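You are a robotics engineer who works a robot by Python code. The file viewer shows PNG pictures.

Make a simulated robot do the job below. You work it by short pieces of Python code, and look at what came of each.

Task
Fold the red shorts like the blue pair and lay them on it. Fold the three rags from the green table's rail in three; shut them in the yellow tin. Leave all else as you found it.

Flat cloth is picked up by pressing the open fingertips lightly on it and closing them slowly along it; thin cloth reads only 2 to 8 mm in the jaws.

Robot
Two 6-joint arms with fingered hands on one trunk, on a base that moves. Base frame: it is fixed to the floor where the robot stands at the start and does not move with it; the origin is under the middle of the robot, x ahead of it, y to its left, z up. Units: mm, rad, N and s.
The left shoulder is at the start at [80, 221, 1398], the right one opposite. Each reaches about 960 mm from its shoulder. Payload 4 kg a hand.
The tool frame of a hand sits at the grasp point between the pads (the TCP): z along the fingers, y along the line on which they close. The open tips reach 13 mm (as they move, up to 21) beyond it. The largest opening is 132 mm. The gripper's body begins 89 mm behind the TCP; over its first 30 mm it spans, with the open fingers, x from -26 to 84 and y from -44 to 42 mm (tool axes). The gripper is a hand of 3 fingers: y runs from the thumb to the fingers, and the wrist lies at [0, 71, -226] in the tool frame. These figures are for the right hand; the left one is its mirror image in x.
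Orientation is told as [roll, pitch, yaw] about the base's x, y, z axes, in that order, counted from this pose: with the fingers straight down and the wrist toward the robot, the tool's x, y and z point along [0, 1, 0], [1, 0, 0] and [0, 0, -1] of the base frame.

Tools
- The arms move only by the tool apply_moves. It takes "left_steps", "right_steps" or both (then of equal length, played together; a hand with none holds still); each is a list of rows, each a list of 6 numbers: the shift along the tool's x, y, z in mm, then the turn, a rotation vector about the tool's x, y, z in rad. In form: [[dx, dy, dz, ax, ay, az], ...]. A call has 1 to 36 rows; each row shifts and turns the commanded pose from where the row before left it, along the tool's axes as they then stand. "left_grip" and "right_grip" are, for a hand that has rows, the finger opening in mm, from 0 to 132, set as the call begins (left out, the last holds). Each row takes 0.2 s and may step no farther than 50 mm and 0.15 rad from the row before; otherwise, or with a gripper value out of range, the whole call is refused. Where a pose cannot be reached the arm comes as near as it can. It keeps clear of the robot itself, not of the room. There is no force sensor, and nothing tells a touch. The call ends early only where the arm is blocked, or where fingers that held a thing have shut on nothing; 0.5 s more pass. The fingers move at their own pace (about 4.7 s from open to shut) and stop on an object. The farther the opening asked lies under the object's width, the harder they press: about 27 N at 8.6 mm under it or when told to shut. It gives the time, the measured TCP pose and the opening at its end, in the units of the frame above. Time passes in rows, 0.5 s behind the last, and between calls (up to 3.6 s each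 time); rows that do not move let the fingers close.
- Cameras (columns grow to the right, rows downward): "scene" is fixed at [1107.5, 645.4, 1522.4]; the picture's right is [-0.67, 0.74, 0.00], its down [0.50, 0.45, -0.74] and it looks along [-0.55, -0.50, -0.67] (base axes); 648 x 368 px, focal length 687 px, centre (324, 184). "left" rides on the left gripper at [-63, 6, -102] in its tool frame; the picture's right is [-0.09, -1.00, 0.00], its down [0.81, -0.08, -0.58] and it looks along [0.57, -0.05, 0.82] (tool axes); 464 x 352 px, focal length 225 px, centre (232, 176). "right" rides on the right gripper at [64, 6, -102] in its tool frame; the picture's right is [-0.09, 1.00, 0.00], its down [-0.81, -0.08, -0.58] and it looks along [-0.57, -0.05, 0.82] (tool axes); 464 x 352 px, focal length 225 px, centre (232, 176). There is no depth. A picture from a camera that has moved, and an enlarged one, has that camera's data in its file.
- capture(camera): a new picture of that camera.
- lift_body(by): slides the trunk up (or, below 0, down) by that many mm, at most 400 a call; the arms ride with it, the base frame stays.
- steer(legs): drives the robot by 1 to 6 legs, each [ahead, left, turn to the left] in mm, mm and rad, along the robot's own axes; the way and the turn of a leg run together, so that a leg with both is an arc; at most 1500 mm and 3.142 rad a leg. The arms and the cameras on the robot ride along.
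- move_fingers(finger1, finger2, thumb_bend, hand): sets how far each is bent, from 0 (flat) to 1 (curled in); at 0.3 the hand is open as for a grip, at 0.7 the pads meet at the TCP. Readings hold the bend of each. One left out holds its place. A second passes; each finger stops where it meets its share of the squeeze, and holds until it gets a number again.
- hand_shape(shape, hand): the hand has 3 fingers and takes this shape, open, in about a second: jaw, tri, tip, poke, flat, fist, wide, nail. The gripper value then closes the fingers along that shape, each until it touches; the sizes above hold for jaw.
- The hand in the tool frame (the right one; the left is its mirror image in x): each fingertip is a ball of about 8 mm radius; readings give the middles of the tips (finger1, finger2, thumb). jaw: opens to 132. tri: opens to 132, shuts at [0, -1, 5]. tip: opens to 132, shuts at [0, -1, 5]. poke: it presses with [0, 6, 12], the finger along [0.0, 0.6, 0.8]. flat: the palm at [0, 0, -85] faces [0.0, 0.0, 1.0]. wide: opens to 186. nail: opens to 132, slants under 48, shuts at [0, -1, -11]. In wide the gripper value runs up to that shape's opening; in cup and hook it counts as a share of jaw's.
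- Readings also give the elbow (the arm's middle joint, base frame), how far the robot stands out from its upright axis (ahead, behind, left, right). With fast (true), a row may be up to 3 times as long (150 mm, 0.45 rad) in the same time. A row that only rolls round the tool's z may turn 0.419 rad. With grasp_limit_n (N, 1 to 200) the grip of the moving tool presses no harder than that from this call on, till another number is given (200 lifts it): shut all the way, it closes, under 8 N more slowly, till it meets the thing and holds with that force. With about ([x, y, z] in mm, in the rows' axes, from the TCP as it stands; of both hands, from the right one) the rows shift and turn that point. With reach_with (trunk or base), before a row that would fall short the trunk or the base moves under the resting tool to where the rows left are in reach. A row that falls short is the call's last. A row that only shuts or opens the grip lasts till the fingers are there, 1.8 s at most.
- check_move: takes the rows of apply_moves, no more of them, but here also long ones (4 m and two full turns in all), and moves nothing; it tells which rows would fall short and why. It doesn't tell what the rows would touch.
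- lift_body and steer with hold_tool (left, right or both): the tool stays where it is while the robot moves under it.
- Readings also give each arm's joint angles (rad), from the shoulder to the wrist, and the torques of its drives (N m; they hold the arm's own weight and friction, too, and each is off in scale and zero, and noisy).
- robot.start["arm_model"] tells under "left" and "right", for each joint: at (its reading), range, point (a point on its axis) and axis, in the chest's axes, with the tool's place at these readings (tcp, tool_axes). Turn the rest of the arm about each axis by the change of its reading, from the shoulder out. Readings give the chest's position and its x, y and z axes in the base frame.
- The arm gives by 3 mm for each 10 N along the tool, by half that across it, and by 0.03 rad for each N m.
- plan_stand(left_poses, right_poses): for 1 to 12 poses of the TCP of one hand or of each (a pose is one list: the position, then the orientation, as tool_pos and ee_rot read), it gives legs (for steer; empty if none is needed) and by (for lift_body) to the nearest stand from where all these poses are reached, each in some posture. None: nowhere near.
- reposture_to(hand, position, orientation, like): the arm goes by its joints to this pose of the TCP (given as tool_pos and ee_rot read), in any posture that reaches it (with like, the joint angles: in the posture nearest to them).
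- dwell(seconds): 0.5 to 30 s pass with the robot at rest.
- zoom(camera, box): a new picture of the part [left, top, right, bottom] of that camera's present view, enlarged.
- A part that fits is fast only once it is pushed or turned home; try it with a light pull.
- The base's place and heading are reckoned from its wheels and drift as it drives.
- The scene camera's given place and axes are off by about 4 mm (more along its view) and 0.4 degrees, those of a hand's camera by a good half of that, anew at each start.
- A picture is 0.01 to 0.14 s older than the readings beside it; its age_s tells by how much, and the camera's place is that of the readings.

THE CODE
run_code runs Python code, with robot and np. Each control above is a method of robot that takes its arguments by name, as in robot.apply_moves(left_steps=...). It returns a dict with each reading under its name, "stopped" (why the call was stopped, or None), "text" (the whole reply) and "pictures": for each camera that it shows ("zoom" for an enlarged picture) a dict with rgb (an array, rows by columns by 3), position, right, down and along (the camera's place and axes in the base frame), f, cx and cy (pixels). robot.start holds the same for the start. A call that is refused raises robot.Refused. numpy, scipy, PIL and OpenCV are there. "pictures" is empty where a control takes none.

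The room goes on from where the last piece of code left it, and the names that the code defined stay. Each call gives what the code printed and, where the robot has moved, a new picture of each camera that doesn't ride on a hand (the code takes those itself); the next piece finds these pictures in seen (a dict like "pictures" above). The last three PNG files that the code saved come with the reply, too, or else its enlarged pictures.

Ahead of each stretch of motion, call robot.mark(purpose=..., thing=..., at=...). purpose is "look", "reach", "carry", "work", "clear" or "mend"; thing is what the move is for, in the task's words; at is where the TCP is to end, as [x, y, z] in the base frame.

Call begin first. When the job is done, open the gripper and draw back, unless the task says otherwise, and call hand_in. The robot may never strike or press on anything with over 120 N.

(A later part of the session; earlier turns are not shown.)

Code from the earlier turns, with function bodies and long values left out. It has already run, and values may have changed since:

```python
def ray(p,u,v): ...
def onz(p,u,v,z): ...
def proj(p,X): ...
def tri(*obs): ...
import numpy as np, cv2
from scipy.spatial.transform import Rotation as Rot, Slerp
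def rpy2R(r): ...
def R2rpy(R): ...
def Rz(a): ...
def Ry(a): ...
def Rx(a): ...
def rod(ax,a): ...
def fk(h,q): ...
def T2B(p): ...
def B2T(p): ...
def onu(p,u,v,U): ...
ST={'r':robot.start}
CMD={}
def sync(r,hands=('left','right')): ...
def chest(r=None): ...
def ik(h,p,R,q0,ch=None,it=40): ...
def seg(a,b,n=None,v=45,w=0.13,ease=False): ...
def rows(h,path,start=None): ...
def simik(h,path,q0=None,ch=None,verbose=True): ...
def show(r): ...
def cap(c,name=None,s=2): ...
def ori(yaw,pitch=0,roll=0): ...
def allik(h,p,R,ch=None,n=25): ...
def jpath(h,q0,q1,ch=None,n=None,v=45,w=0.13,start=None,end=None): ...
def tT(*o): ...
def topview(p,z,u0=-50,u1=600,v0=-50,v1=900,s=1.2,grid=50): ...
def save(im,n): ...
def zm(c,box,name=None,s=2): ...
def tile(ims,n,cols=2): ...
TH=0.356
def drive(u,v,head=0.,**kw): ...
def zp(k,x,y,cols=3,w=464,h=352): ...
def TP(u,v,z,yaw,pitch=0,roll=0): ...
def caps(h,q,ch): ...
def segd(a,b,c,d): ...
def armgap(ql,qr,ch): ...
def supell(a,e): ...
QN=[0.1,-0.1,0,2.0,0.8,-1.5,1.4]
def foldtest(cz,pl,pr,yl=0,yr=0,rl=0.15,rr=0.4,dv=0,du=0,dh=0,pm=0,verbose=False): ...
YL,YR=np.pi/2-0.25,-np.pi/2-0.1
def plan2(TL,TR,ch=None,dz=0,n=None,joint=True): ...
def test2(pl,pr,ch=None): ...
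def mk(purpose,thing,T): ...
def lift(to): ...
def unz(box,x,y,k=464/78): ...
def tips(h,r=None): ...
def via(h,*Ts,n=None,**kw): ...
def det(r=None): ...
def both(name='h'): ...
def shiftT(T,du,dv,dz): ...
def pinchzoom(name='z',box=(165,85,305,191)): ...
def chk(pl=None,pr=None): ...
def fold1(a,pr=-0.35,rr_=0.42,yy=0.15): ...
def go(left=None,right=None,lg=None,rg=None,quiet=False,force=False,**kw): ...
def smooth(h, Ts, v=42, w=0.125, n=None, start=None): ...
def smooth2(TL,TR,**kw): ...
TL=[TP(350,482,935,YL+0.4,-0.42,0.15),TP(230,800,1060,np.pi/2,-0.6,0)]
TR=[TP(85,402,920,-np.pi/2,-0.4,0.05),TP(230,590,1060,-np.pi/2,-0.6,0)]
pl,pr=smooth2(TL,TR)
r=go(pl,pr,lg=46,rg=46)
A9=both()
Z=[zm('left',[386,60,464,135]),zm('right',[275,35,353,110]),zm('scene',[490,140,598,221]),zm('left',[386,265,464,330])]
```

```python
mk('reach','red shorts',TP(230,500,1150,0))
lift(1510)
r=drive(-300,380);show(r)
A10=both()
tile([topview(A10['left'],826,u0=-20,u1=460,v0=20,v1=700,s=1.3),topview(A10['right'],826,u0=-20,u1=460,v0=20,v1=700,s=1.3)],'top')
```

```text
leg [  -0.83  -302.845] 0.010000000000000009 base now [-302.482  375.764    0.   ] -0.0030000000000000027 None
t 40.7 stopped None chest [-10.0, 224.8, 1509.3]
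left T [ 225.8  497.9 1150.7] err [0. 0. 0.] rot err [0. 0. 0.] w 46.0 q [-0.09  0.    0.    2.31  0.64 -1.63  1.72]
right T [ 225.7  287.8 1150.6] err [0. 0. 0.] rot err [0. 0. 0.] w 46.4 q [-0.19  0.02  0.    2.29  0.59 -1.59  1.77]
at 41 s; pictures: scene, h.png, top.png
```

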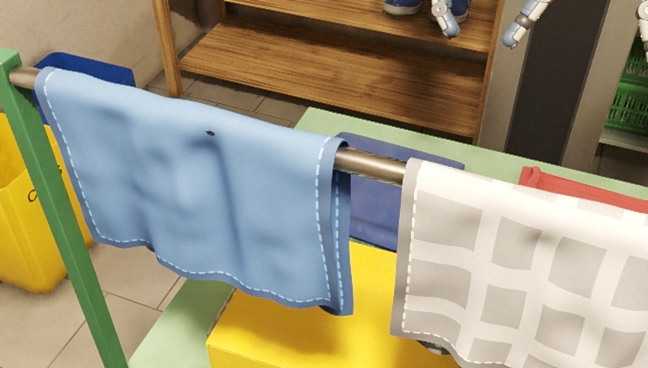

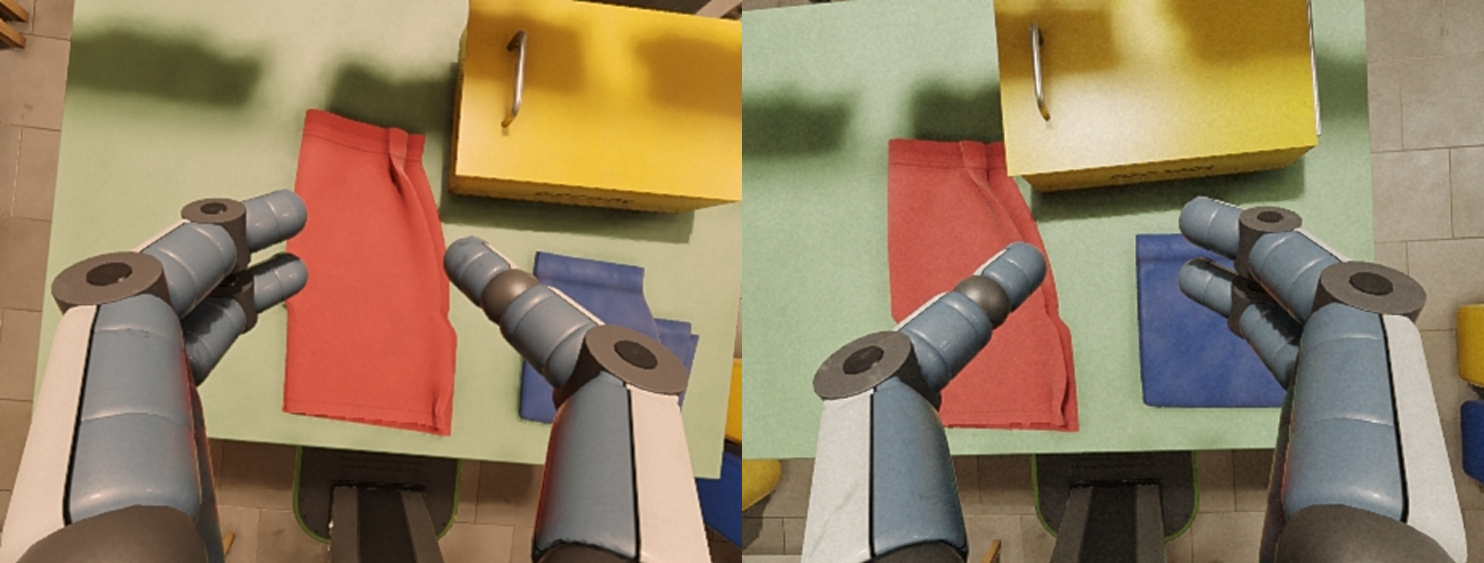

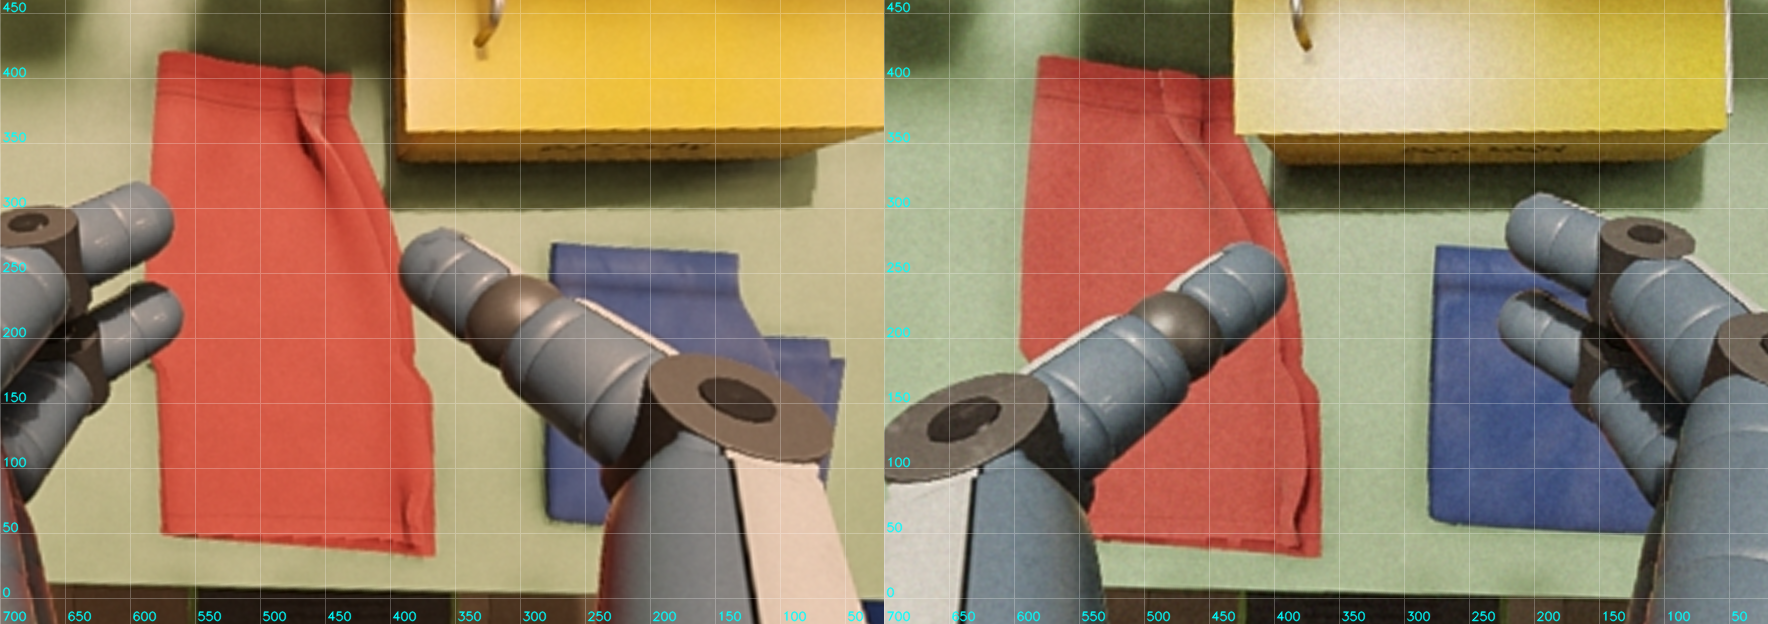

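```python
def lowtip(h,R,w=0):
    y=8+w/2;T=np.array([[12,y,5],[-12,y,5],[0,-y-1,4]]);return (T@R.T)[:,2].min()-8
oR=(np.pi/2,-0.45,-0.45)
zz=831-lowtip('left',TP(0,0,0,*oR)[1]);print(zz)
W0=TP(382,500,zz+35,*oR);W1=TP(382,492,zz,*oR);W2=TP(380,440,zz,*oR);W3=TP(365,452,zz+60,*oR)
pl=smooth('left',[W0])+seg(W0,W1,3)+seg(W1,W2,7)+seg(W2,W3,3)
test2(pl,None)
mk('mend','red shorts',W2)
r=go(pl,None,lg=0);A11=both()
```

```text
851.2337106513314
left n 21 maxerr 0.2 minmarg [1.75 1.16 0.34 1.42 0.46 1.36] maxstep 0.35 end [ 0.02  0.34  0.    1.02  1.28 -1.18  1.05]
right n 21 maxerr 0.0 minmarg [1.67 1.18 0.3  2.28 0.42 1.23] maxstep 0.00 end [-0.2   0.03  0.    2.27  0.59 -1.59  1.77]
gap [120. 130. 145. 159. 174. 194. 219. 247. 251. 255. 249. 246. 244. 242. 237. 231. 226. 221. 209. 199. 190.]
t 46.2 stopped None chest [-9.9, 227.1, 1509.3]
left T [364.6 452.6 910.7] err [-0.4  0.6 -0.5] rot err [-0.     0.001  0.003] w 0.0 q [ 0.02  0.33  0.    1.05  1.27 -1.18  1.07]
right T [ 225.7  289.7 1150.8] err [0.1 1.9 0.2] rot err [0. 0. 0.] w 46.4 q [-0.19  0.02  0.    2.29  0.59 -1.59  1.77]
at 46 s; pictures: scene, h.png
```

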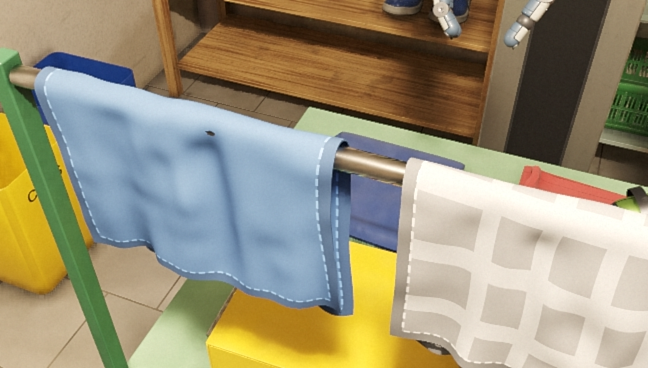

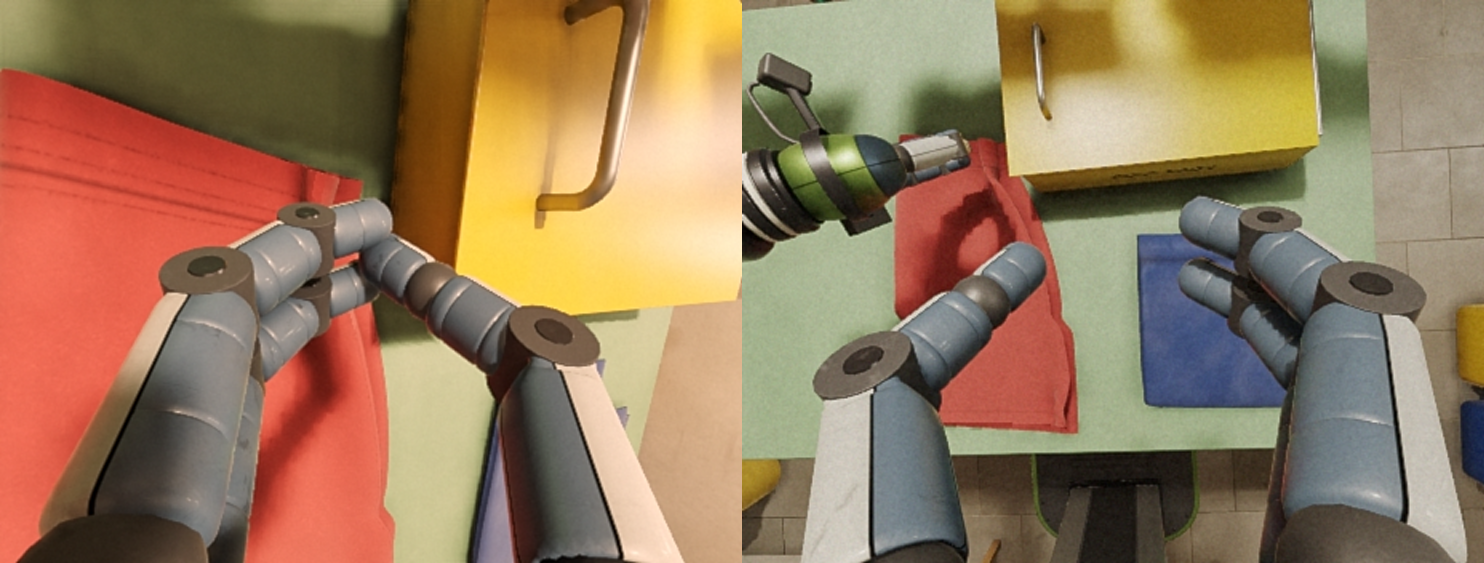

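```python
Z=[zm('left',[160,80,260,156]),zm('right',[120,65,198,140])]
tile([z['rgb'] for z in Z]+[topview(A11['right'],826,u0=0,u1=440,v0=330,v1=630,s=1.5),topview(A10['right'],826,u0=0,u1=440,v0=330,v1=630,s=1.5)],'z',2)
```

```text
at 46 s; pictures: z.png
```

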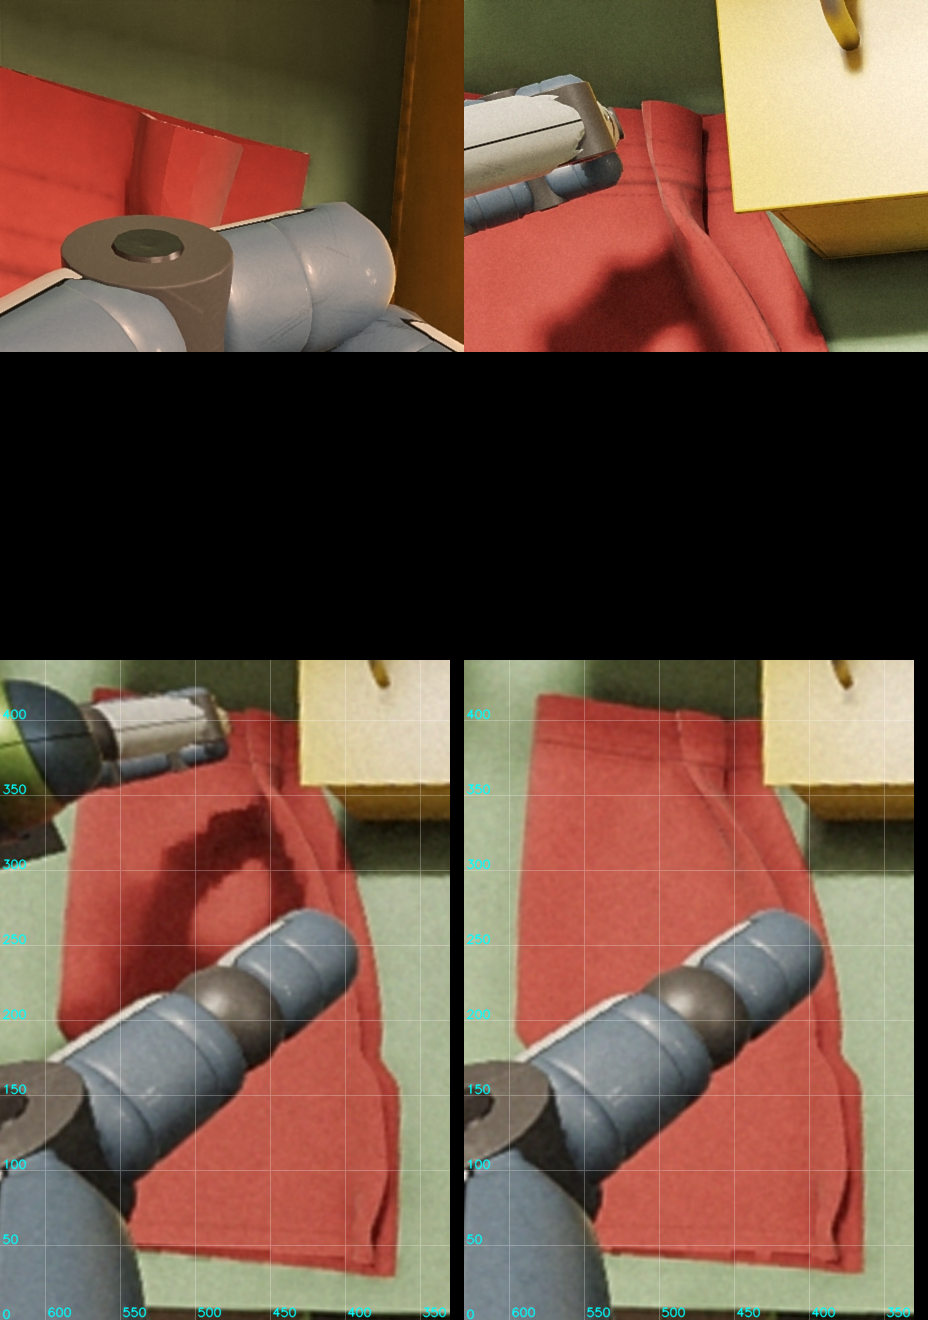

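```python
def caps(h,q,ch):
    c,C=ch;p,R,pts=fk(h,q);W=lambda x:C@x+c
    sx=1 if h=='right' else -1
    t=lambda x,y,z:W(p+R@np.array([sx*x,y,z]))
    return [(W(pts[1]),W(pts[3]),60),(W(pts[3]),W(pts[5]),52),(W(pts[5]),t(0,10,-150),52),(t(0,0,-150),t(0,0,-110),48),(t(0,0,-90),t(0,0,-10),28),(t(40,6,-125),t(64,6,-105),22)]
PL=lambda z:TP(203,569,z,-0.06,0,-0.17)
PR=lambda z:TP(190,403,z,-0.06,0,0.2)
pl,pr=plan2(PL(872),PR(872))
print(np.array([B2T(p) for p,R in pl]).round().T);print(np.array([B2T(p) for p,R in pr]).round().T)
test2(pl,pr);print(chk(pl,pr))
# the rest of the fold, for reach only
Ls=seg(PL(872),PL(836),1)+seg(PL(836),TP(215,565,1075,-0.05,-0.7,-0.17),5)+seg(TP(215,565,1075,-0.05,-0.7,-0.17),TP(250,255,1075,-0.03,-0.7,-0.17),4)+seg(TP(250,255,1075,-0.03,-0.7,-0.17),TP(70,255,872,-0.03,-0.8,-0.17),5)
Rs=seg(PR(872),PR(836),1)+seg(PR(836),TP(205,402,1075,-0.05,-0.7,0.2),5)+seg(TP(205,402,1075,-0.05,-0.7,0.2),TP(245,92,1075,-0.03,-0.7,0.2),4)+seg(TP(245,92,1075,-0.03,-0.7,0.2),TP(65,92,872,-0.03,-0.8,0.2),5)
ql=ik('left',*PL(872),[0,0.8,0,0.6,0,-1.9,0])[0];qr=ik('right',*PR(872),[-0.3,0.8,0,0.6,0,-1.9,0.3])[0];print(ql,qr)
Ql,El=simik('left',Ls,ql);Qr,Er=simik('right',Rs,qr);print(El.round(),Er.round(),np.round([armgap(a,b,chest()) for a,b in zip(Ql,Qr)]))
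```

```text
left unreachable 51.79039459424696 [ 0.019  0.335  0.     1.139  0.101 -2.007 -0.11 ]
[[359. 353. 346. 339. 331. 324. 315. 305. 296. 285. 273. 261. 248. 234. 219. 203.]
 [456. 460. 465. 470. 476. 481. 487. 494. 500. 508. 517. 526. 535. 546. 557. 569.]
 [907. 902. 898. 894. 890. 887. 883. 880. 877. 874. 871. 870. 869. 869. 870. 872.]]
[[ 237.  246.  254.  260.  263.  266.  266.  265.  262.  257.  249.  241.  231.  218.  205.  190.]
 [ 293.  300.  306.  314.  321.  329.  337.  346.  354.  362.  370.  377.  384.  392.  398.  403.]
 [1128. 1107. 1085. 1063. 1044. 1023. 1005.  985.  968.  951.  934.  919.  906.  892.  881.  872.]]
left n 16 maxerr 51.8 minmarg [1.85 1.48 1.   1.66 0.   1.99] maxstep 0.10 end [ 0.02  0.34  0.    1.14  0.1  -2.01 -0.11]
right n 16 maxerr 0.0 minmarg [1.47 1.21 0.38 2.28 0.03 1.32] maxstep 0.09 end [-0.4   0.44  0.    0.97  0.47 -1.97  0.44]
gap [174. 158. 144. 133. 124. 114. 107.  98.  86.  70.  55.  44.  36.  32.  34.  40.]
left hand would fall short: row 14, 15, 16 (row 14: joint 5 at its end (1 is at the shoulder); short by 6.0 mm and 0.035 rad; the last pose is in reach with the trunk moved by 50.0 mm; with reach_with the robot looks for a place from which the rows are in reach)
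[ 0.019  0.335  0.     1.139  0.101 -2.007 -0.11 ] [-0.395  0.436  0.     0.968  0.473 -1.974  0.438]
left n 15 maxerr 53.1 minmarg [0.83 1.1  0.41 2.7  0.   1.97] maxstep 0.37 end [-1.04 -0.06  0.    1.57 -0.01 -1.34  1.03]
right n 15 maxerr 52.3 minmarg [1.33 0.7  0.46 2.41 0.   2.32] maxstep 0.42 end [ 0.54 -0.45  0.    1.9   0.24 -1.47 -0.53]
[10. 38. 50. 53. 51. 44. 32. 18.  0.  0.  0.  0.  0.  0.  0.] [ 0.  0.  0.  0.  0.  0. 11. 27. 42. 52. 13.  0.  0.  0.  0.] [36. 37. 37. 35. 32. 28. 21. 20. 27. 32. 25. 23. 23. 22. 22.]
at 46 s; pictures: scene
```

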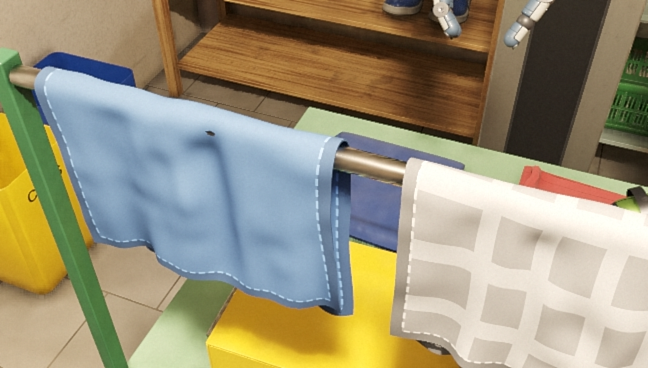

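```python
c,C=chest()
def lift2(pt=-0.95):
    Ls=seg(PL(872),PL(836),1)+seg(PL(836),TP(215,565,1075,-0.05,pt,-0.17),5)+seg(TP(215,565,1075,-0.05,pt,-0.17),TP(250,255,1075,-0.03,pt,-0.17),4)+seg(TP(250,255,1075,-0.03,pt,-0.17),TP(70,255,872,-0.03,-0.85,-0.17),5)
    Rs=seg(PR(872),PR(836),1)+seg(PR(836),TP(205,402,1075,-0.05,pt,0.2),5)+seg(TP(205,402,1075,-0.05,pt,0.2),TP(245,92,1075,-0.03,pt,0.2),4)+seg(TP(245,92,1075,-0.03,pt,0.2),TP(65,92,872,-0.03,-0.85,0.2),5)
    return Ls,Rs
for cz in [1525,1540,1555,1570]:
    ch=(np.array([c[0],c[1],cz]),C);Ls,Rs=lift2()
    Ql,El=simik('left',Ls,ql,ch);Qr,Er=simik('right',Rs,qr,ch);print(cz,El.round(),Er.round(),Ql[:3,[3,5]].ravel(),Qr[:3,[3,5]].ravel())
```

```text
left n 15 maxerr 11.4 minmarg [0.8  0.97 0.37 2.72 0.   1.93] maxstep 0.45 end [-1.07 -0.06  0.    1.51 -0.06 -1.25  1.08]
right n 15 maxerr 0.2 minmarg [1.24 0.69 0.42 2.42 0.14 2.31] maxstep 0.53 end [ 0.56 -0.46  0.    1.84  0.27 -1.37 -0.58]
1525 [ 0. 11.  6.  0.  0.  0.  0.  0.  0.  0.  0.  0.  0.  0.  0.] [0. 0. 0. 0. 0. 0. 0. 0. 0. 0. 0. 0. 0. 0. 0.] [ 0.882 -1.977  1.328 -2.007  1.629 -2.007] [ 0.655 -1.774  1.187 -1.864  1.499 -1.854]
left n 15 maxerr 0.2 minmarg [0.8  0.96 0.41 2.72 0.01 1.92] maxstep 0.48 end [-1.07 -0.05  0.    1.46 -0.06 -1.2   1.08]
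right n 15 maxerr 0.2 minmarg [1.24 0.7  0.45 2.43 0.19 2.31] maxstep 0.62 end [ 0.56 -0.45  0.    1.79  0.27 -1.33 -0.59]
1540 [0. 0. 0. 0. 0. 0. 0. 0. 0. 0. 0. 0. 0. 0. 0.] [0. 0. 0. 0. 0. 0. 0. 0. 0. 0. 0. 0. 0. 0. 0.] [ 0.789 -1.913  1.273 -1.997  1.585 -1.985] [ 0.503 -1.688  1.127 -1.819  1.454 -1.813]
left n 15 maxerr 0.2 minmarg [0.8  0.94 0.44 2.72 0.06 1.92] maxstep 0.54 end [-1.07 -0.03  0.    1.4  -0.07 -1.16  1.08]
right n 15 maxerr 1074.8 minmarg [1.32 0.   0.   0.73 0.   0.  ] maxstep 3.20 end [-0.5  -0.27  0.    1.82  0.18 -1.29 -3.  ]
1555 [0. 0. 0. 0. 0. 0. 0. 0. 0. 0. 0. 0. 0. 0. 0.] [   3. 1075. 1049.  994. 1048.  941.  916. 1046.  976.  975.  881.  769.  651.  632.  609.] [ 0.675 -1.838  1.216 -1.949  1.54  -1.941] [ 0.092 -1.475  0.035 -2.007  0.035 -1.414]
left n 15 maxerr 0.2 minmarg [0.8  0.94 0.48 2.72 0.11 1.92] maxstep 0.63 end [-1.07 -0.02  0.    1.33 -0.07 -1.11  1.09]
right n 15 maxerr 14.4 minmarg [1.24 0.73 0.33 2.44 0.28 2.31] maxstep 0.62 end [ 0.56 -0.42  0.    1.67  0.28 -1.25 -0.61]
1570 [0. 0. 0. 0. 0. 0. 0. 0. 0. 0. 0. 0. 0. 0. 0.] [14.  0.  0.  0.  0.  0.  0.  0.  0.  0.  0.  0.  0.  0.  0.] [ 0.52  -1.742  1.152 -1.899  1.492 -1.897] [ 0.368 -1.593  0.99  -1.722  1.356 -1.729]
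at 46 s; pictures: none, as the robot has not moved
```

```python
mk('reach','red shorts',PL(872))
lift(1542)
pl,pr=plan2(PL(872),PR(872))
print(np.array([B2T(p)[2] for p,R in pl]).round());test2(pl,pr)
r=go(pl,pr,lg=52,rg=52);det();A12=both()
tile([topview(A12['left'],828,u0=100,u1=300,v0=480,v1=660,s=3,grid=20),topview(A12['right'],828,u0=100,u1=300,v0=320,v1=500,s=3,grid=20)],'top')
```

```text
left unreachable 14.098316746255376 [ 0.018  0.366  0.     0.987  0.095 -2.007 -0.123]
[935. 929. 922. 915. 909. 903. 897. 892. 886. 881. 877. 874. 872. 870. 870. 872.]
left n 16 maxerr 14.1 minmarg [1.85 1.49 0.95 1.65 0.   2.01] maxstep 0.09 end [ 0.02  0.37  0.    0.99  0.09 -2.01 -0.12]
right n 16 maxerr 0.0 minmarg [1.47 1.21 0.39 2.28 0.15 1.32] maxstep 0.10 end [-0.4   0.48  0.    0.79  0.45 -1.86  0.38]
gap [172. 155. 141. 130. 119. 110. 102.  91.  82.  64.  51.  40.  32.  30.  30.  36.]
Traceback (most recent call last):
  File "code38", line 6, in <module>
    r=go(pl,pr,lg=52,rg=52);det();A12=both()
  File "code30", line 11, in go
    if 'every row is in reach' not in t: raise RuntimeError('not run: '+t)
                                         ^^^^^^^^^^^^^^^^^^^^^^^^^^^^^^^^^
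RuntimeError: not run: left hand would fall short: row 16 (row 16: joint 5 at its end (1 is at the shoulder); short by 16.0 mm and 0.087 rad; no clear posture reaches the last pose from here; it does with the base 212.0 mm ahead and 212.0 to the left; it does with the tool turned by [0.227, -0.122, 0.035] rad about the base axes; with reach_with the robot looks for a place from which the rows are in reach)
at 47 s; pictures: scene
```

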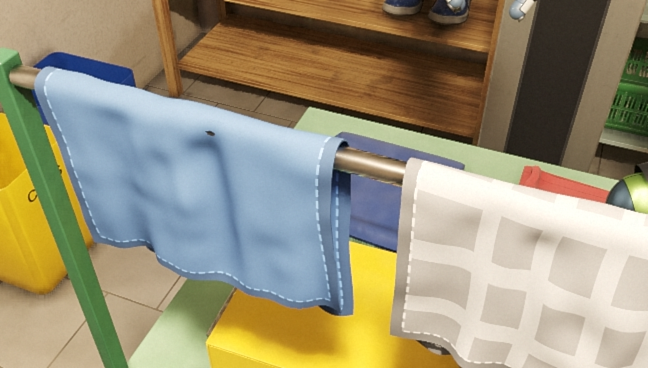

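```python
PL=lambda z,p=0:TP(203,569,z,-0.06,p,-0.17)
PR=lambda z,p=0:TP(190,403,z,-0.06,p,0.2)
pl,pr=plan2(PL(872,-0.13),PR(872,-0.05))
print(np.array([B2T(p)[2] for p,R in pl]).round());test2(pl,pr)
print(chk(pl+seg(pl[-1],PL(836),4),pr+seg(pr[-1],PR(836),4)))
r=go(pl,pr,lg=52,rg=52);det();A12=both()
tile([topview(A12['left'],828,u0=100,u1=300,v0=480,v1=660,s=3,grid=20),topview(A12['right'],828,u0=100,u1=300,v0=320,v1=500,s=3,grid=20)],'top')
```

```text
[936. 930. 924. 918. 912. 906. 901. 896. 890. 886. 881. 877. 875. 872. 871. 872.]
left n 16 maxerr 0.0 minmarg [1.85 1.41 0.99 1.65 0.01 2.01] maxstep 0.09 end [ 0.02  0.26  0.    1.16  0.11 -1.99 -0.11]
right n 16 maxerr 0.0 minmarg [1.46 1.21 0.38 2.28 0.16 1.32] maxstep 0.09 end [-0.4   0.43  0.    0.89  0.44 -1.85  0.4 ]
gap [173. 156. 142. 131. 120. 112. 104.  92.  82.  66.  52.  42.  33.  30.  31.  35.]
every row is in reach
t 51.3 stopped None chest [-9.8, 227.7, 1542.0]
left T [202.8 569.7 872.3] err [-0.2  0.7  0.3] rot err [-0.002 -0.003 -0.001] w 52.3 q [ 0.02  0.24  0.    1.19  0.11 -2.   -0.11]
right T [189.8 403.1 872.7] err [-0.2  0.1  0.7] rot err [ 0.001 -0.001  0.001] w 51.9 q [-0.4   0.41  0.    0.93  0.44 -1.86  0.4 ]
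left tips [[235.5, 555.6, 874.2], [237.5, 579.1, 869.9], [169.2, 569.9, 864.1]] [0.54, 0.55, 0.54] tq [0.22, 11.15, 0.79, 4.43, 0.21, -0.51, 0.03]
right tips [[224.6, 413.1, 871.9], [222.5, 390.3, 866.2], [154.9, 406.3, 867.3]] [0.55, 0.54, 0.54] tq [-2.74, 16.81, -1.46, 4.47, 0.46, -0.38, -0.26]
at 51 s; pictures: scene, h.png, top.png
```

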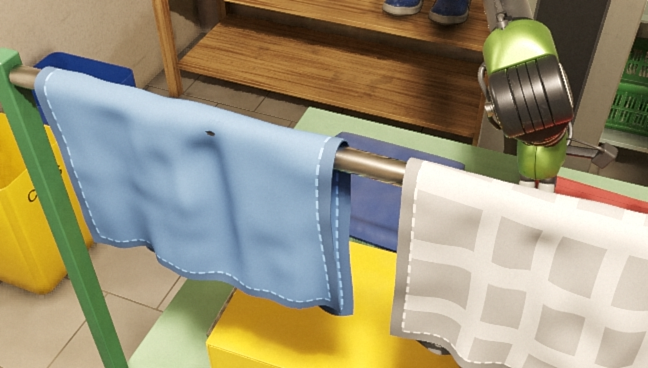

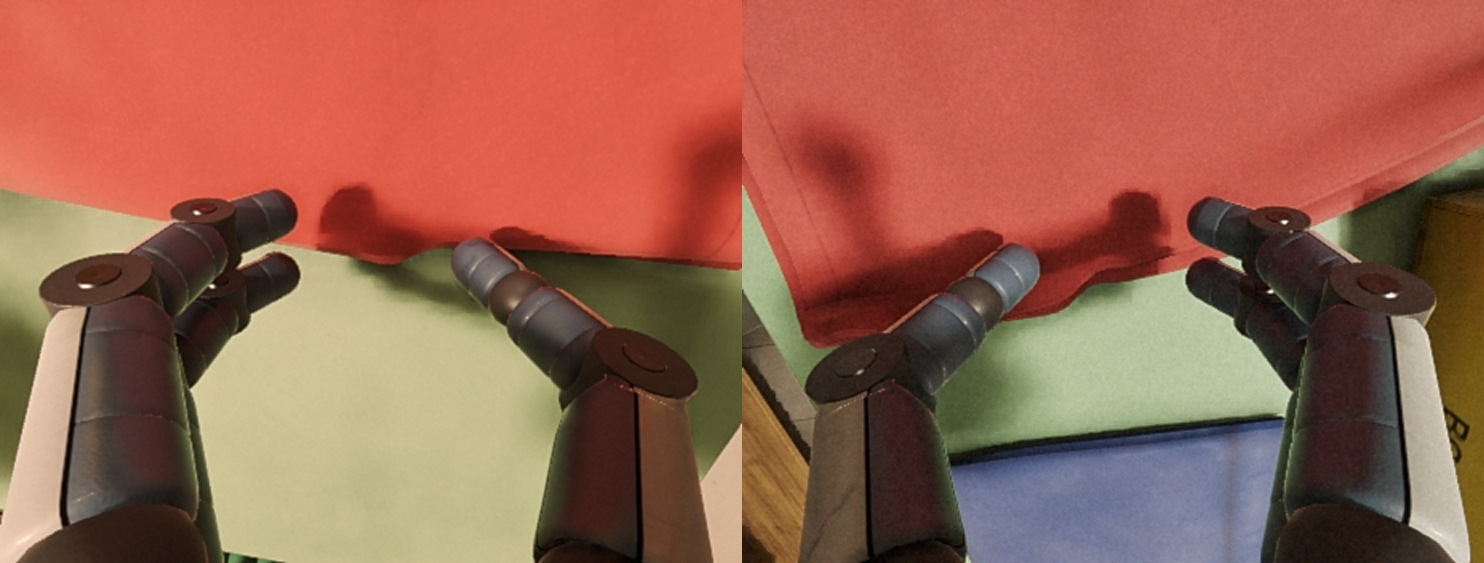

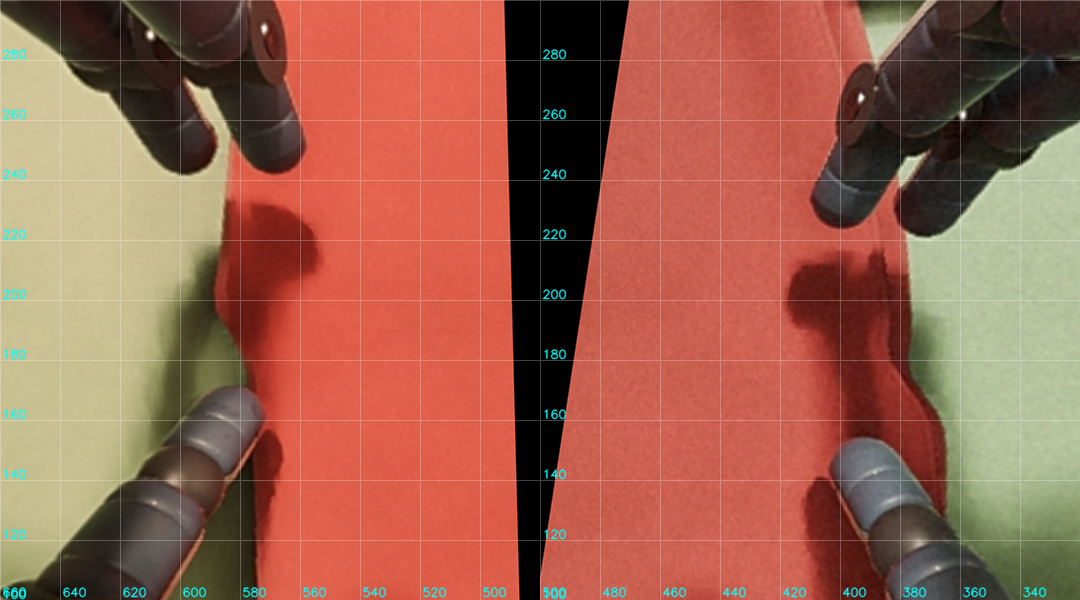

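```python
PL=lambda z,p=0:TP(203,561,z,-0.06,p,-0.14)
PR=lambda z,p=0:TP(190,398.5,z,-0.06,p,0.2)
mk('reach','red shorts',PL(837))
pl=via('left',PL(848,-0.03),PL(836.5),n=[2,3]);pr=via('right',PR(848),PR(836.5),n=[2,3])
r=go(pl,pr);det();A13=both()
```

```text
t 53.0 stopped None chest [-10.7, 227.0, 1542.1]
left T [203.4 562.1 839.6] err [0.4 1.1 3.1] rot err [ 0.003 -0.005  0.001] w 52.3 q [-0.01  0.4   0.    0.85  0.09 -1.93 -0.09]
right T [190.2 399.  837.7] err [0.2 0.5 1.2] rot err [ 0.001 -0.005 -0.   ] w 51.9 q [-0.39  0.54  0.    0.59  0.43 -1.72  0.3 ]
left tips [[235.8, 547.5, 837.0], [238.3, 572.0, 834.2], [169.0, 563.1, 835.6]] [0.54, 0.55, 0.54] tq [-0.1, 10.1, 0.46, 2.77, 0.24, -0.18, 0.05]
right tips [[224.9, 409.4, 835.3], [222.3, 386.4, 830.3], [155.1, 401.9, 833.8]] [0.55, 0.55, 0.54] tq [-2.57, 16.77, -1.43, 2.72, 0.25, -0.21, -0.28]
at 53 s; pictures: scene, h.png
```

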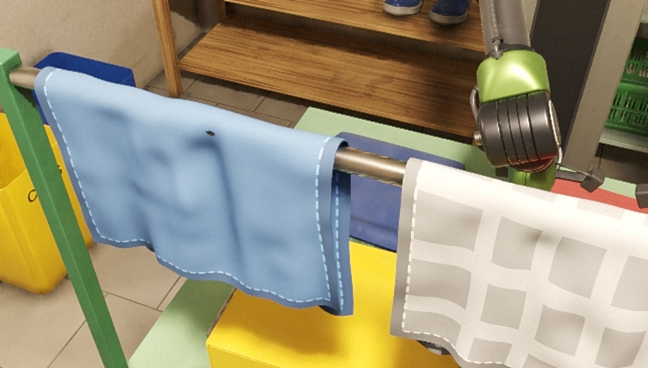

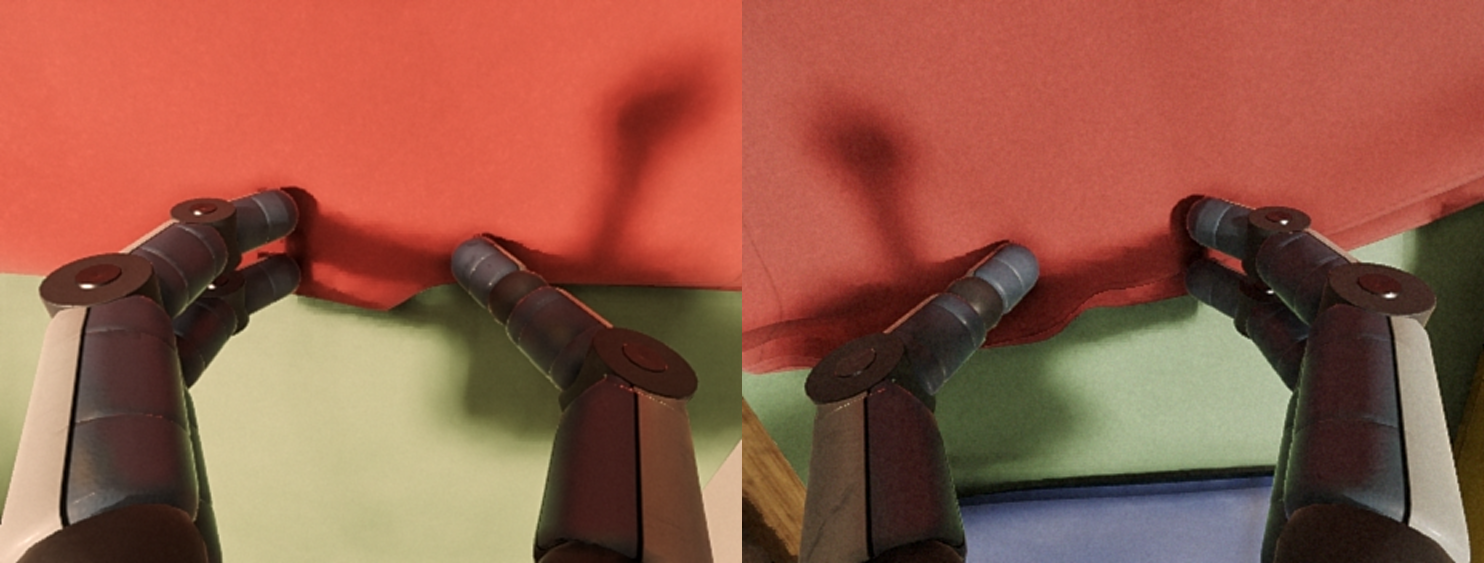

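```python
pl=via('left',PL(836.5),n=[10]);pr=via('right',PR(834.5),PR(834.5),n=[1,9])
r=go(pl,pr,lg=0,rg=0,grasp_limit_n=15);det();A14=both();Z=pinchzoom(box=(165,100,305,206))
```

```text
t 55.6 stopped None chest [-10.8, 227.2, 1542.0]
left T [204.2 561.8 839.6] err [1.2 0.8 3.1] rot err [ 0.004 -0.007  0.   ] w 2.3 q [-0.01  0.4   0.    0.84  0.09 -1.93 -0.09]
right T [192.4 399.6 837.6] err [2.4 1.1 3.1] rot err [ 0.003 -0.006 -0.   ] w 8.2 q [-0.39  0.55  0.    0.56  0.43 -1.71  0.3 ]
left tips [[208.8, 549.2, 835.0], [231.9, 571.2, 833.3], [201.1, 561.2, 836.3]] [0.7, 0.59, 0.7] tq [0.39, 10.66, 0.65, 2.37, 0.14, -0.57, 0.09]
right tips [[202.4, 411.2, 834.6], [200.8, 388.4, 830.5], [177.9, 400.8, 834.2]] [0.68, 0.69, 0.66] tq [-2.97, 12.8, -1.86, 0.49, -0.15, -0.41, -0.07]
at 56 s; pictures: scene, h.png, z.png
```

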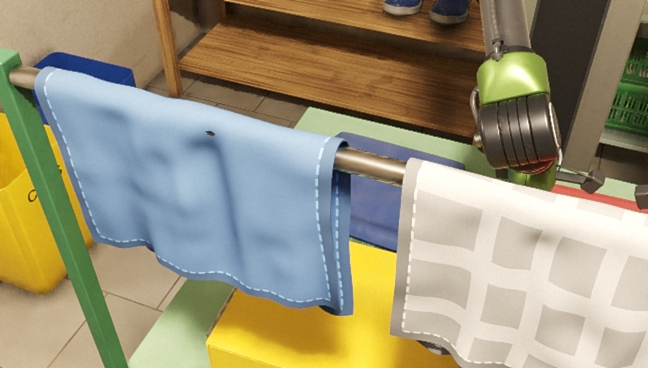

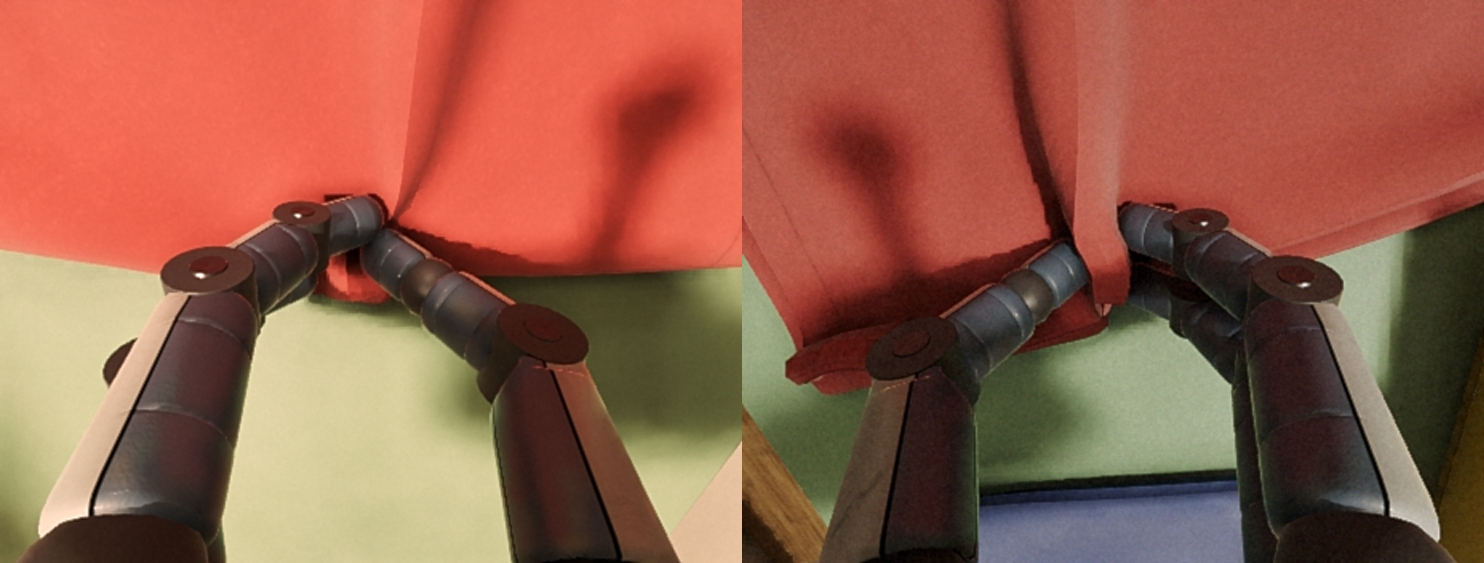

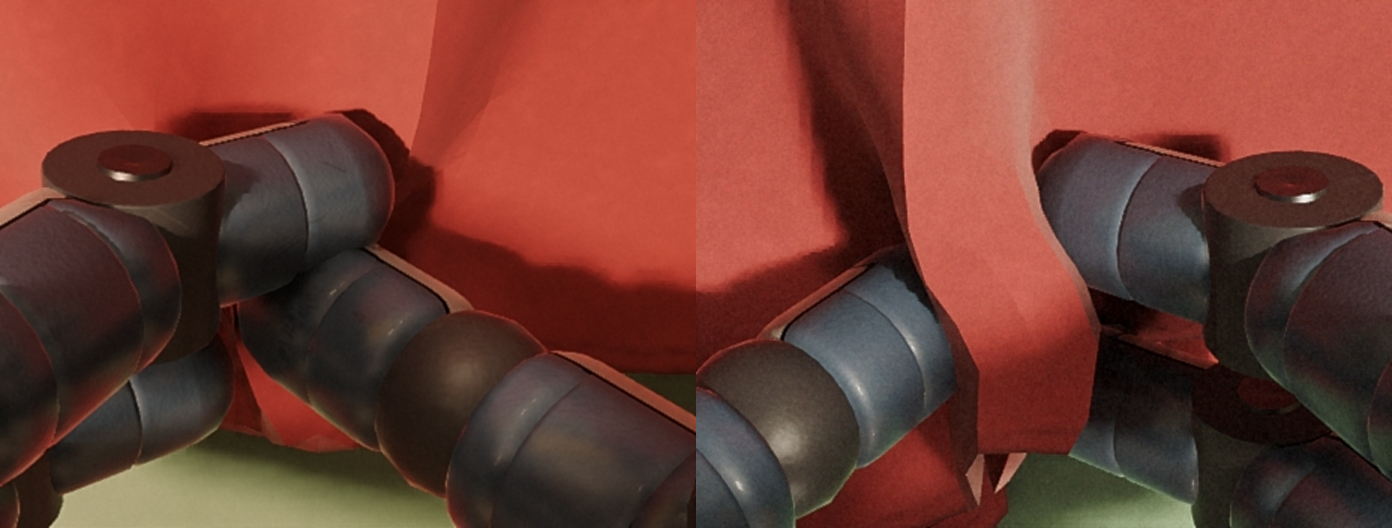

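```python
PL=lambda z,p=-0.02:TP(199,556,z,-0.06,p,-0.04)
PR2=TP(190,398,835.5,-0.06,0,0.27)
pl=via('left',TP(202,560,845,-0.06,-0.03,-0.12),PL(848,-0.05),PL(848,-0.05),PL(836),n=[1,3,4,3]);pr=via('right',PR2,n=[4])
test2(pl,pr)
mk('mend','red shorts',PL(836))
r=go(pl,pr,lg=50);det();A15=both()
```

```text
left n 11 maxerr 0.2 minmarg [1.8  1.49 0.81 2.78 0.05 2.93] maxstep 0.04 end [-0.07  0.39  0.    0.85  0.04 -1.91 -0.  ]
right n 11 maxerr 0.0 minmarg [1.49 1.58 0.45 2.39 0.32 2.74] maxstep 0.01 end [-0.36  0.57  0.    0.51  0.47 -1.69  0.22]
gap [27. 25. 23. 21. 21. 21. 21. 21. 21. 21. 22.]
t 58.9 stopped None chest [-10.4, 227.3, 1542.1]
left T [198.5 556.8 838.1] err [-0.5  0.8  2.1] rot err [-0.005 -0.003 -0.004] w 50.3 q [-0.07  0.36  0.    0.9   0.04 -1.94 -0.  ]
right T [191.8 398.6 837.3] err [1.8 0.6 1.8] rot err [ 0.002 -0.004  0.001] w 8.2 q [-0.36  0.53  0.    0.59  0.47 -1.72  0.24]
left tips [[231.3, 542.3, 833.9], [232.3, 565.5, 833.1], [164.2, 558.7, 833.3]] [0.55, 0.55, 0.55] tq [0.08, 11.6, 0.65, 3.27, 0.24, 0.06, 0.01]
right tips [[201.6, 412.1, 835.7], [197.7, 387.6, 830.2], [178.5, 399.9, 834.6]] [0.69, 0.71, 0.66] tq [-3.07, 15.58, -1.66, 1.73, 0.11, -0.31, -0.11]
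at 59 s; pictures: scene, h.png
```

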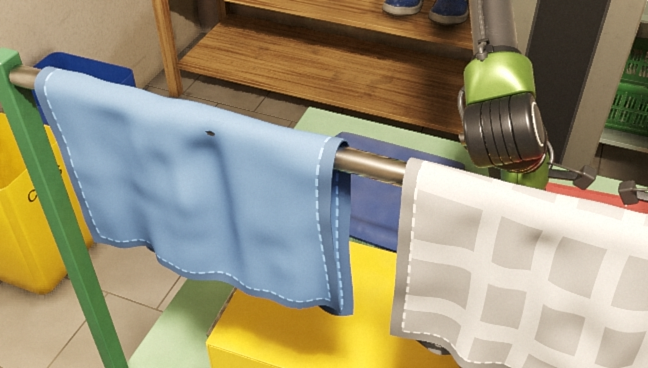

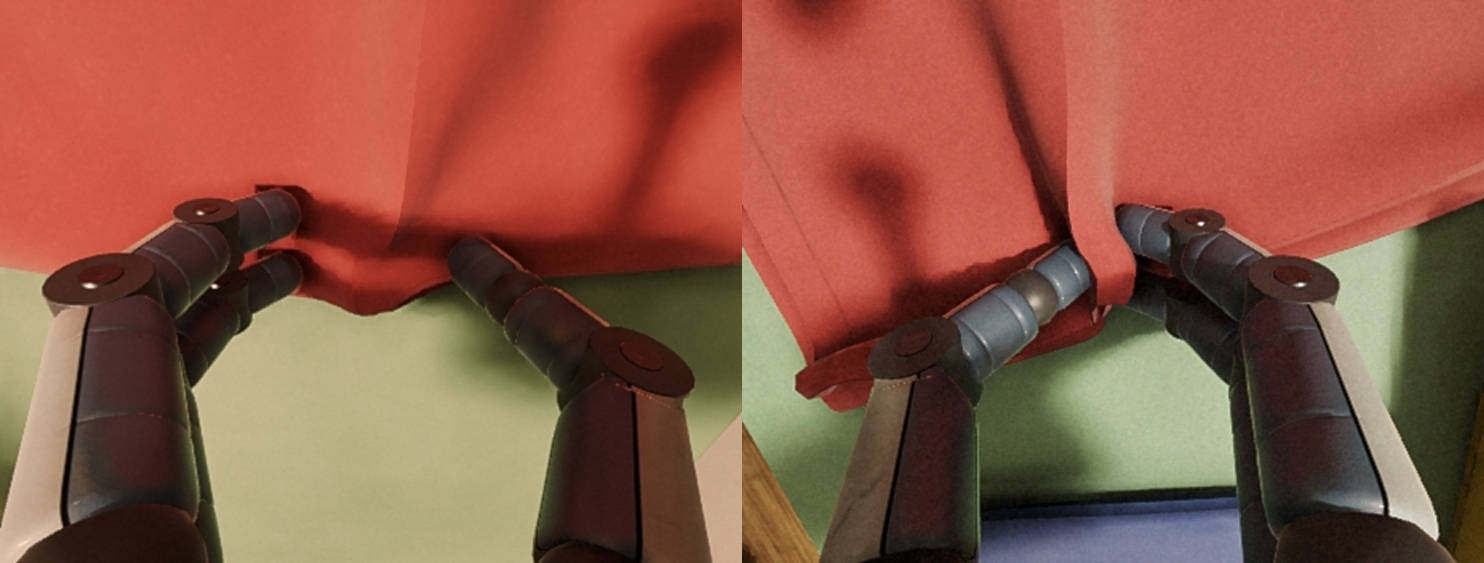

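```python
pl=via('left',shiftT(PL(835.7),0,-2,0),n=[10])
r=go(pl,None,lg=0,grasp_limit_n=200);det();A16=both();Z=pinchzoom(box=(165,100,305,206))
```

```text
t 63.7 stopped None chest [-10.3, 227.4, 1542.0]
left T [199.3 555.3 837.9] err [0.3 1.3 2.2] rot err [-0.004 -0.007 -0.004] w 7.4 q [-0.07  0.36  0.    0.9   0.04 -1.93 -0.  ]
right T [191.9 398.6 837.3] err [1.9 0.6 1.8] rot err [ 0.002 -0.004  0.001] w 8.2 q [-0.36  0.53  0.    0.59  0.47 -1.72  0.24]
left tips [[207.7, 542.6, 834.1], [209.0, 566.4, 833.5], [187.1, 556.3, 834.0]] [0.69, 0.7, 0.67] tq [-0.34, 10.36, 0.99, 2.86, 0.44, -0.38, 0.07]
right tips [[201.7, 412.1, 835.7], [197.8, 387.5, 830.2], [178.6, 399.8, 834.6]] [0.69, 0.71, 0.66] tq [-2.59, 15.76, -1.55, 2.13, 0.1, -0.29, -0.16]
at 64 s; pictures: scene, h.png, z.png
```

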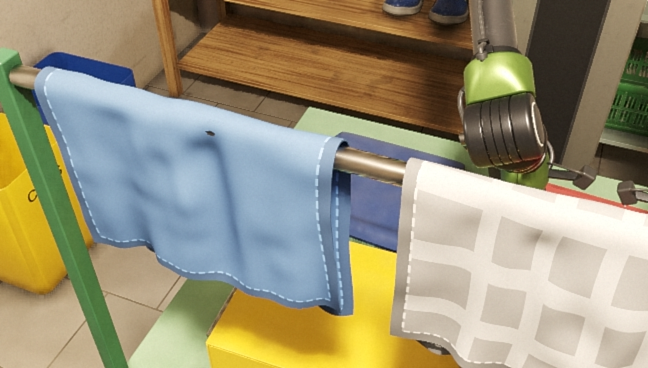

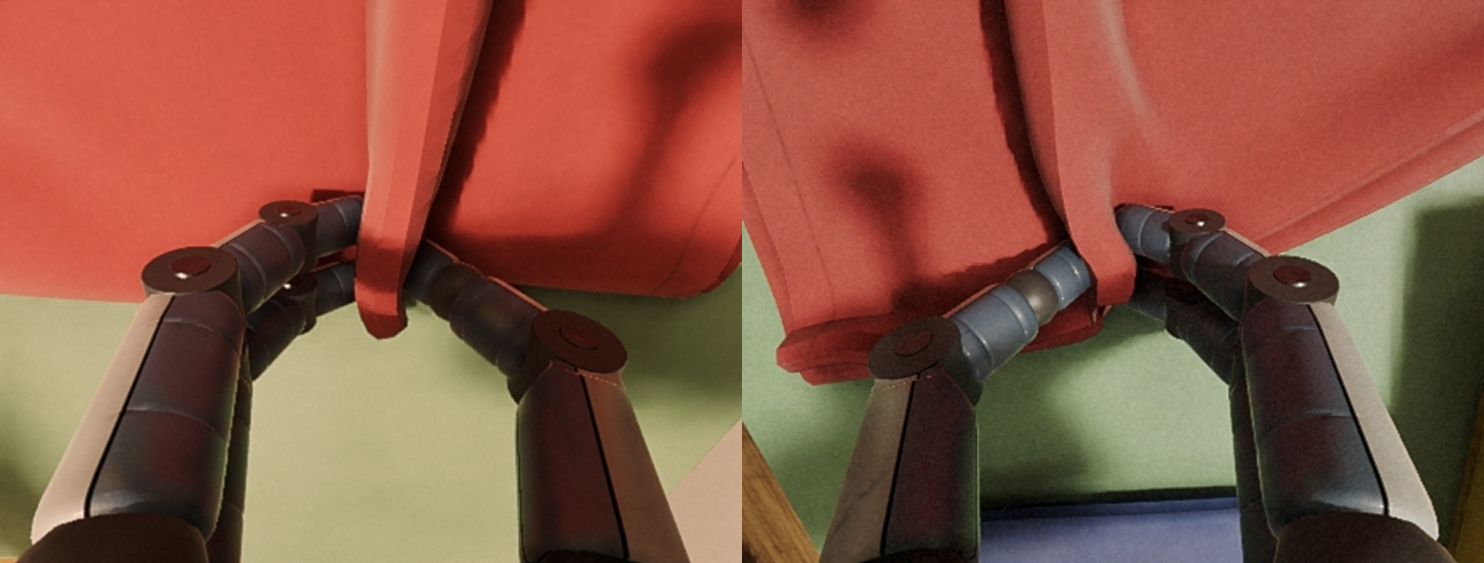

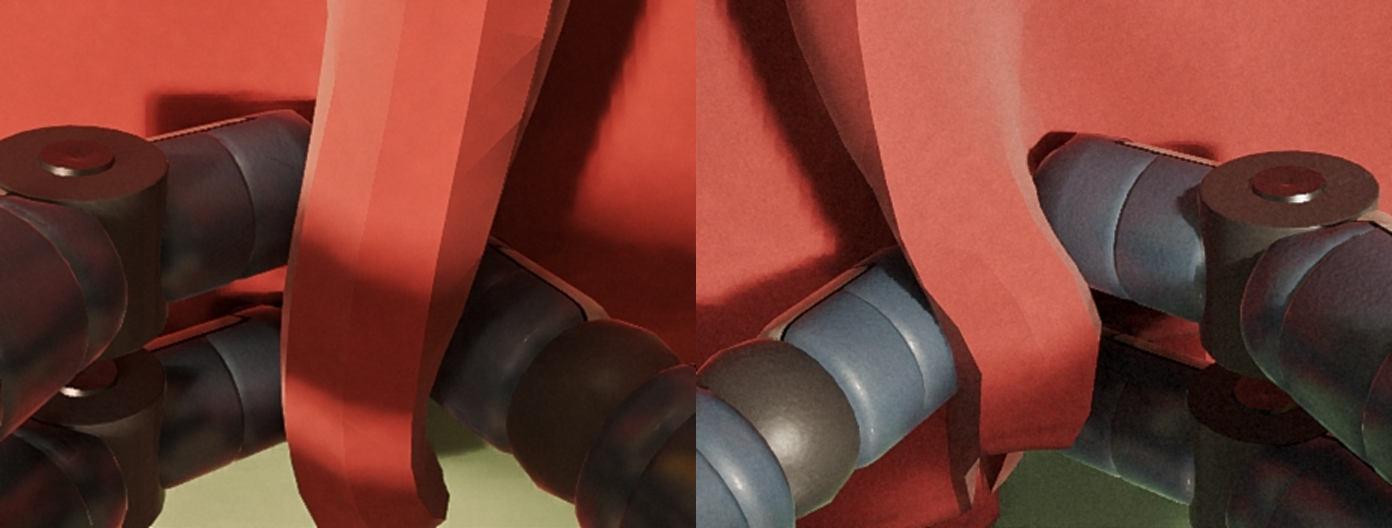

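```python
def HL_(du,dv,z,p,yw=-0.06): return TP(199+du,554+dv,z,yw,p,-0.04-0.12*min(1,(z-836)/60))
def HR_(du,dv,z,p,yw=-0.06): return TP(190+du,398+dv,z,yw,p,0.27-0.07*min(1,(z-836)/60))
pl=via('left',HL_(0,0,850,-0.06),HL_(0,0,905,-0.3),n=[2,4]);pr=via('right',HR_(0,0,850,-0.06),HR_(0,0,905,-0.3),n=[2,4])
test2(pl,pr)
mk('carry','red shorts',TP(70,255,872,0))
r=go(pl,pr);det();A17=both()
```

```text
left n 6 maxerr 0.1 minmarg [1.8  1.26 0.89 2.73 0.02 2.96] maxstep 0.14 end [-0.02  0.11  0.    1.47  0.13 -1.97 -0.04]
right n 6 maxerr 0.1 minmarg [1.43 1.37 0.64 2.4  0.2  2.51] maxstep 0.18 end [-0.44  0.21  0.    1.33  0.38 -1.8   0.49]
gap [20. 21. 21. 22. 23. 23.]
t 65.5 stopped None chest [-10.5, 227.4, 1542.0]
left T [198.6 555.  905.9] err [-0.4  1.   0.9] rot err [ 0.001 -0.001 -0.003] w 7.4 q [-0.02  0.1   0.    1.49  0.13 -1.98 -0.04]
right T [189.7 397.7 905.5] err [-0.3 -0.3  0.5] rot err [-0.004 -0.003  0.002] w 7.8 q [-0.44  0.2   0.    1.35  0.38 -1.81  0.49]
left tips [[209.5, 541.2, 905.7], [209.0, 565.9, 903.1], [188.5, 554.3, 900.9]] [0.69, 0.7, 0.67] tq [1.5, 9.73, 0.32, 5.32, 0.32, -0.32, 0.01]
right tips [[200.9, 409.5, 905.8], [196.5, 385.8, 901.1], [177.9, 399.5, 899.0]] [0.69, 0.7, 0.67] tq [-2.42, 14.13, -1.69, 4.58, 0.38, -0.11, -0.28]
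at 66 s; pictures: scene, h.png
```

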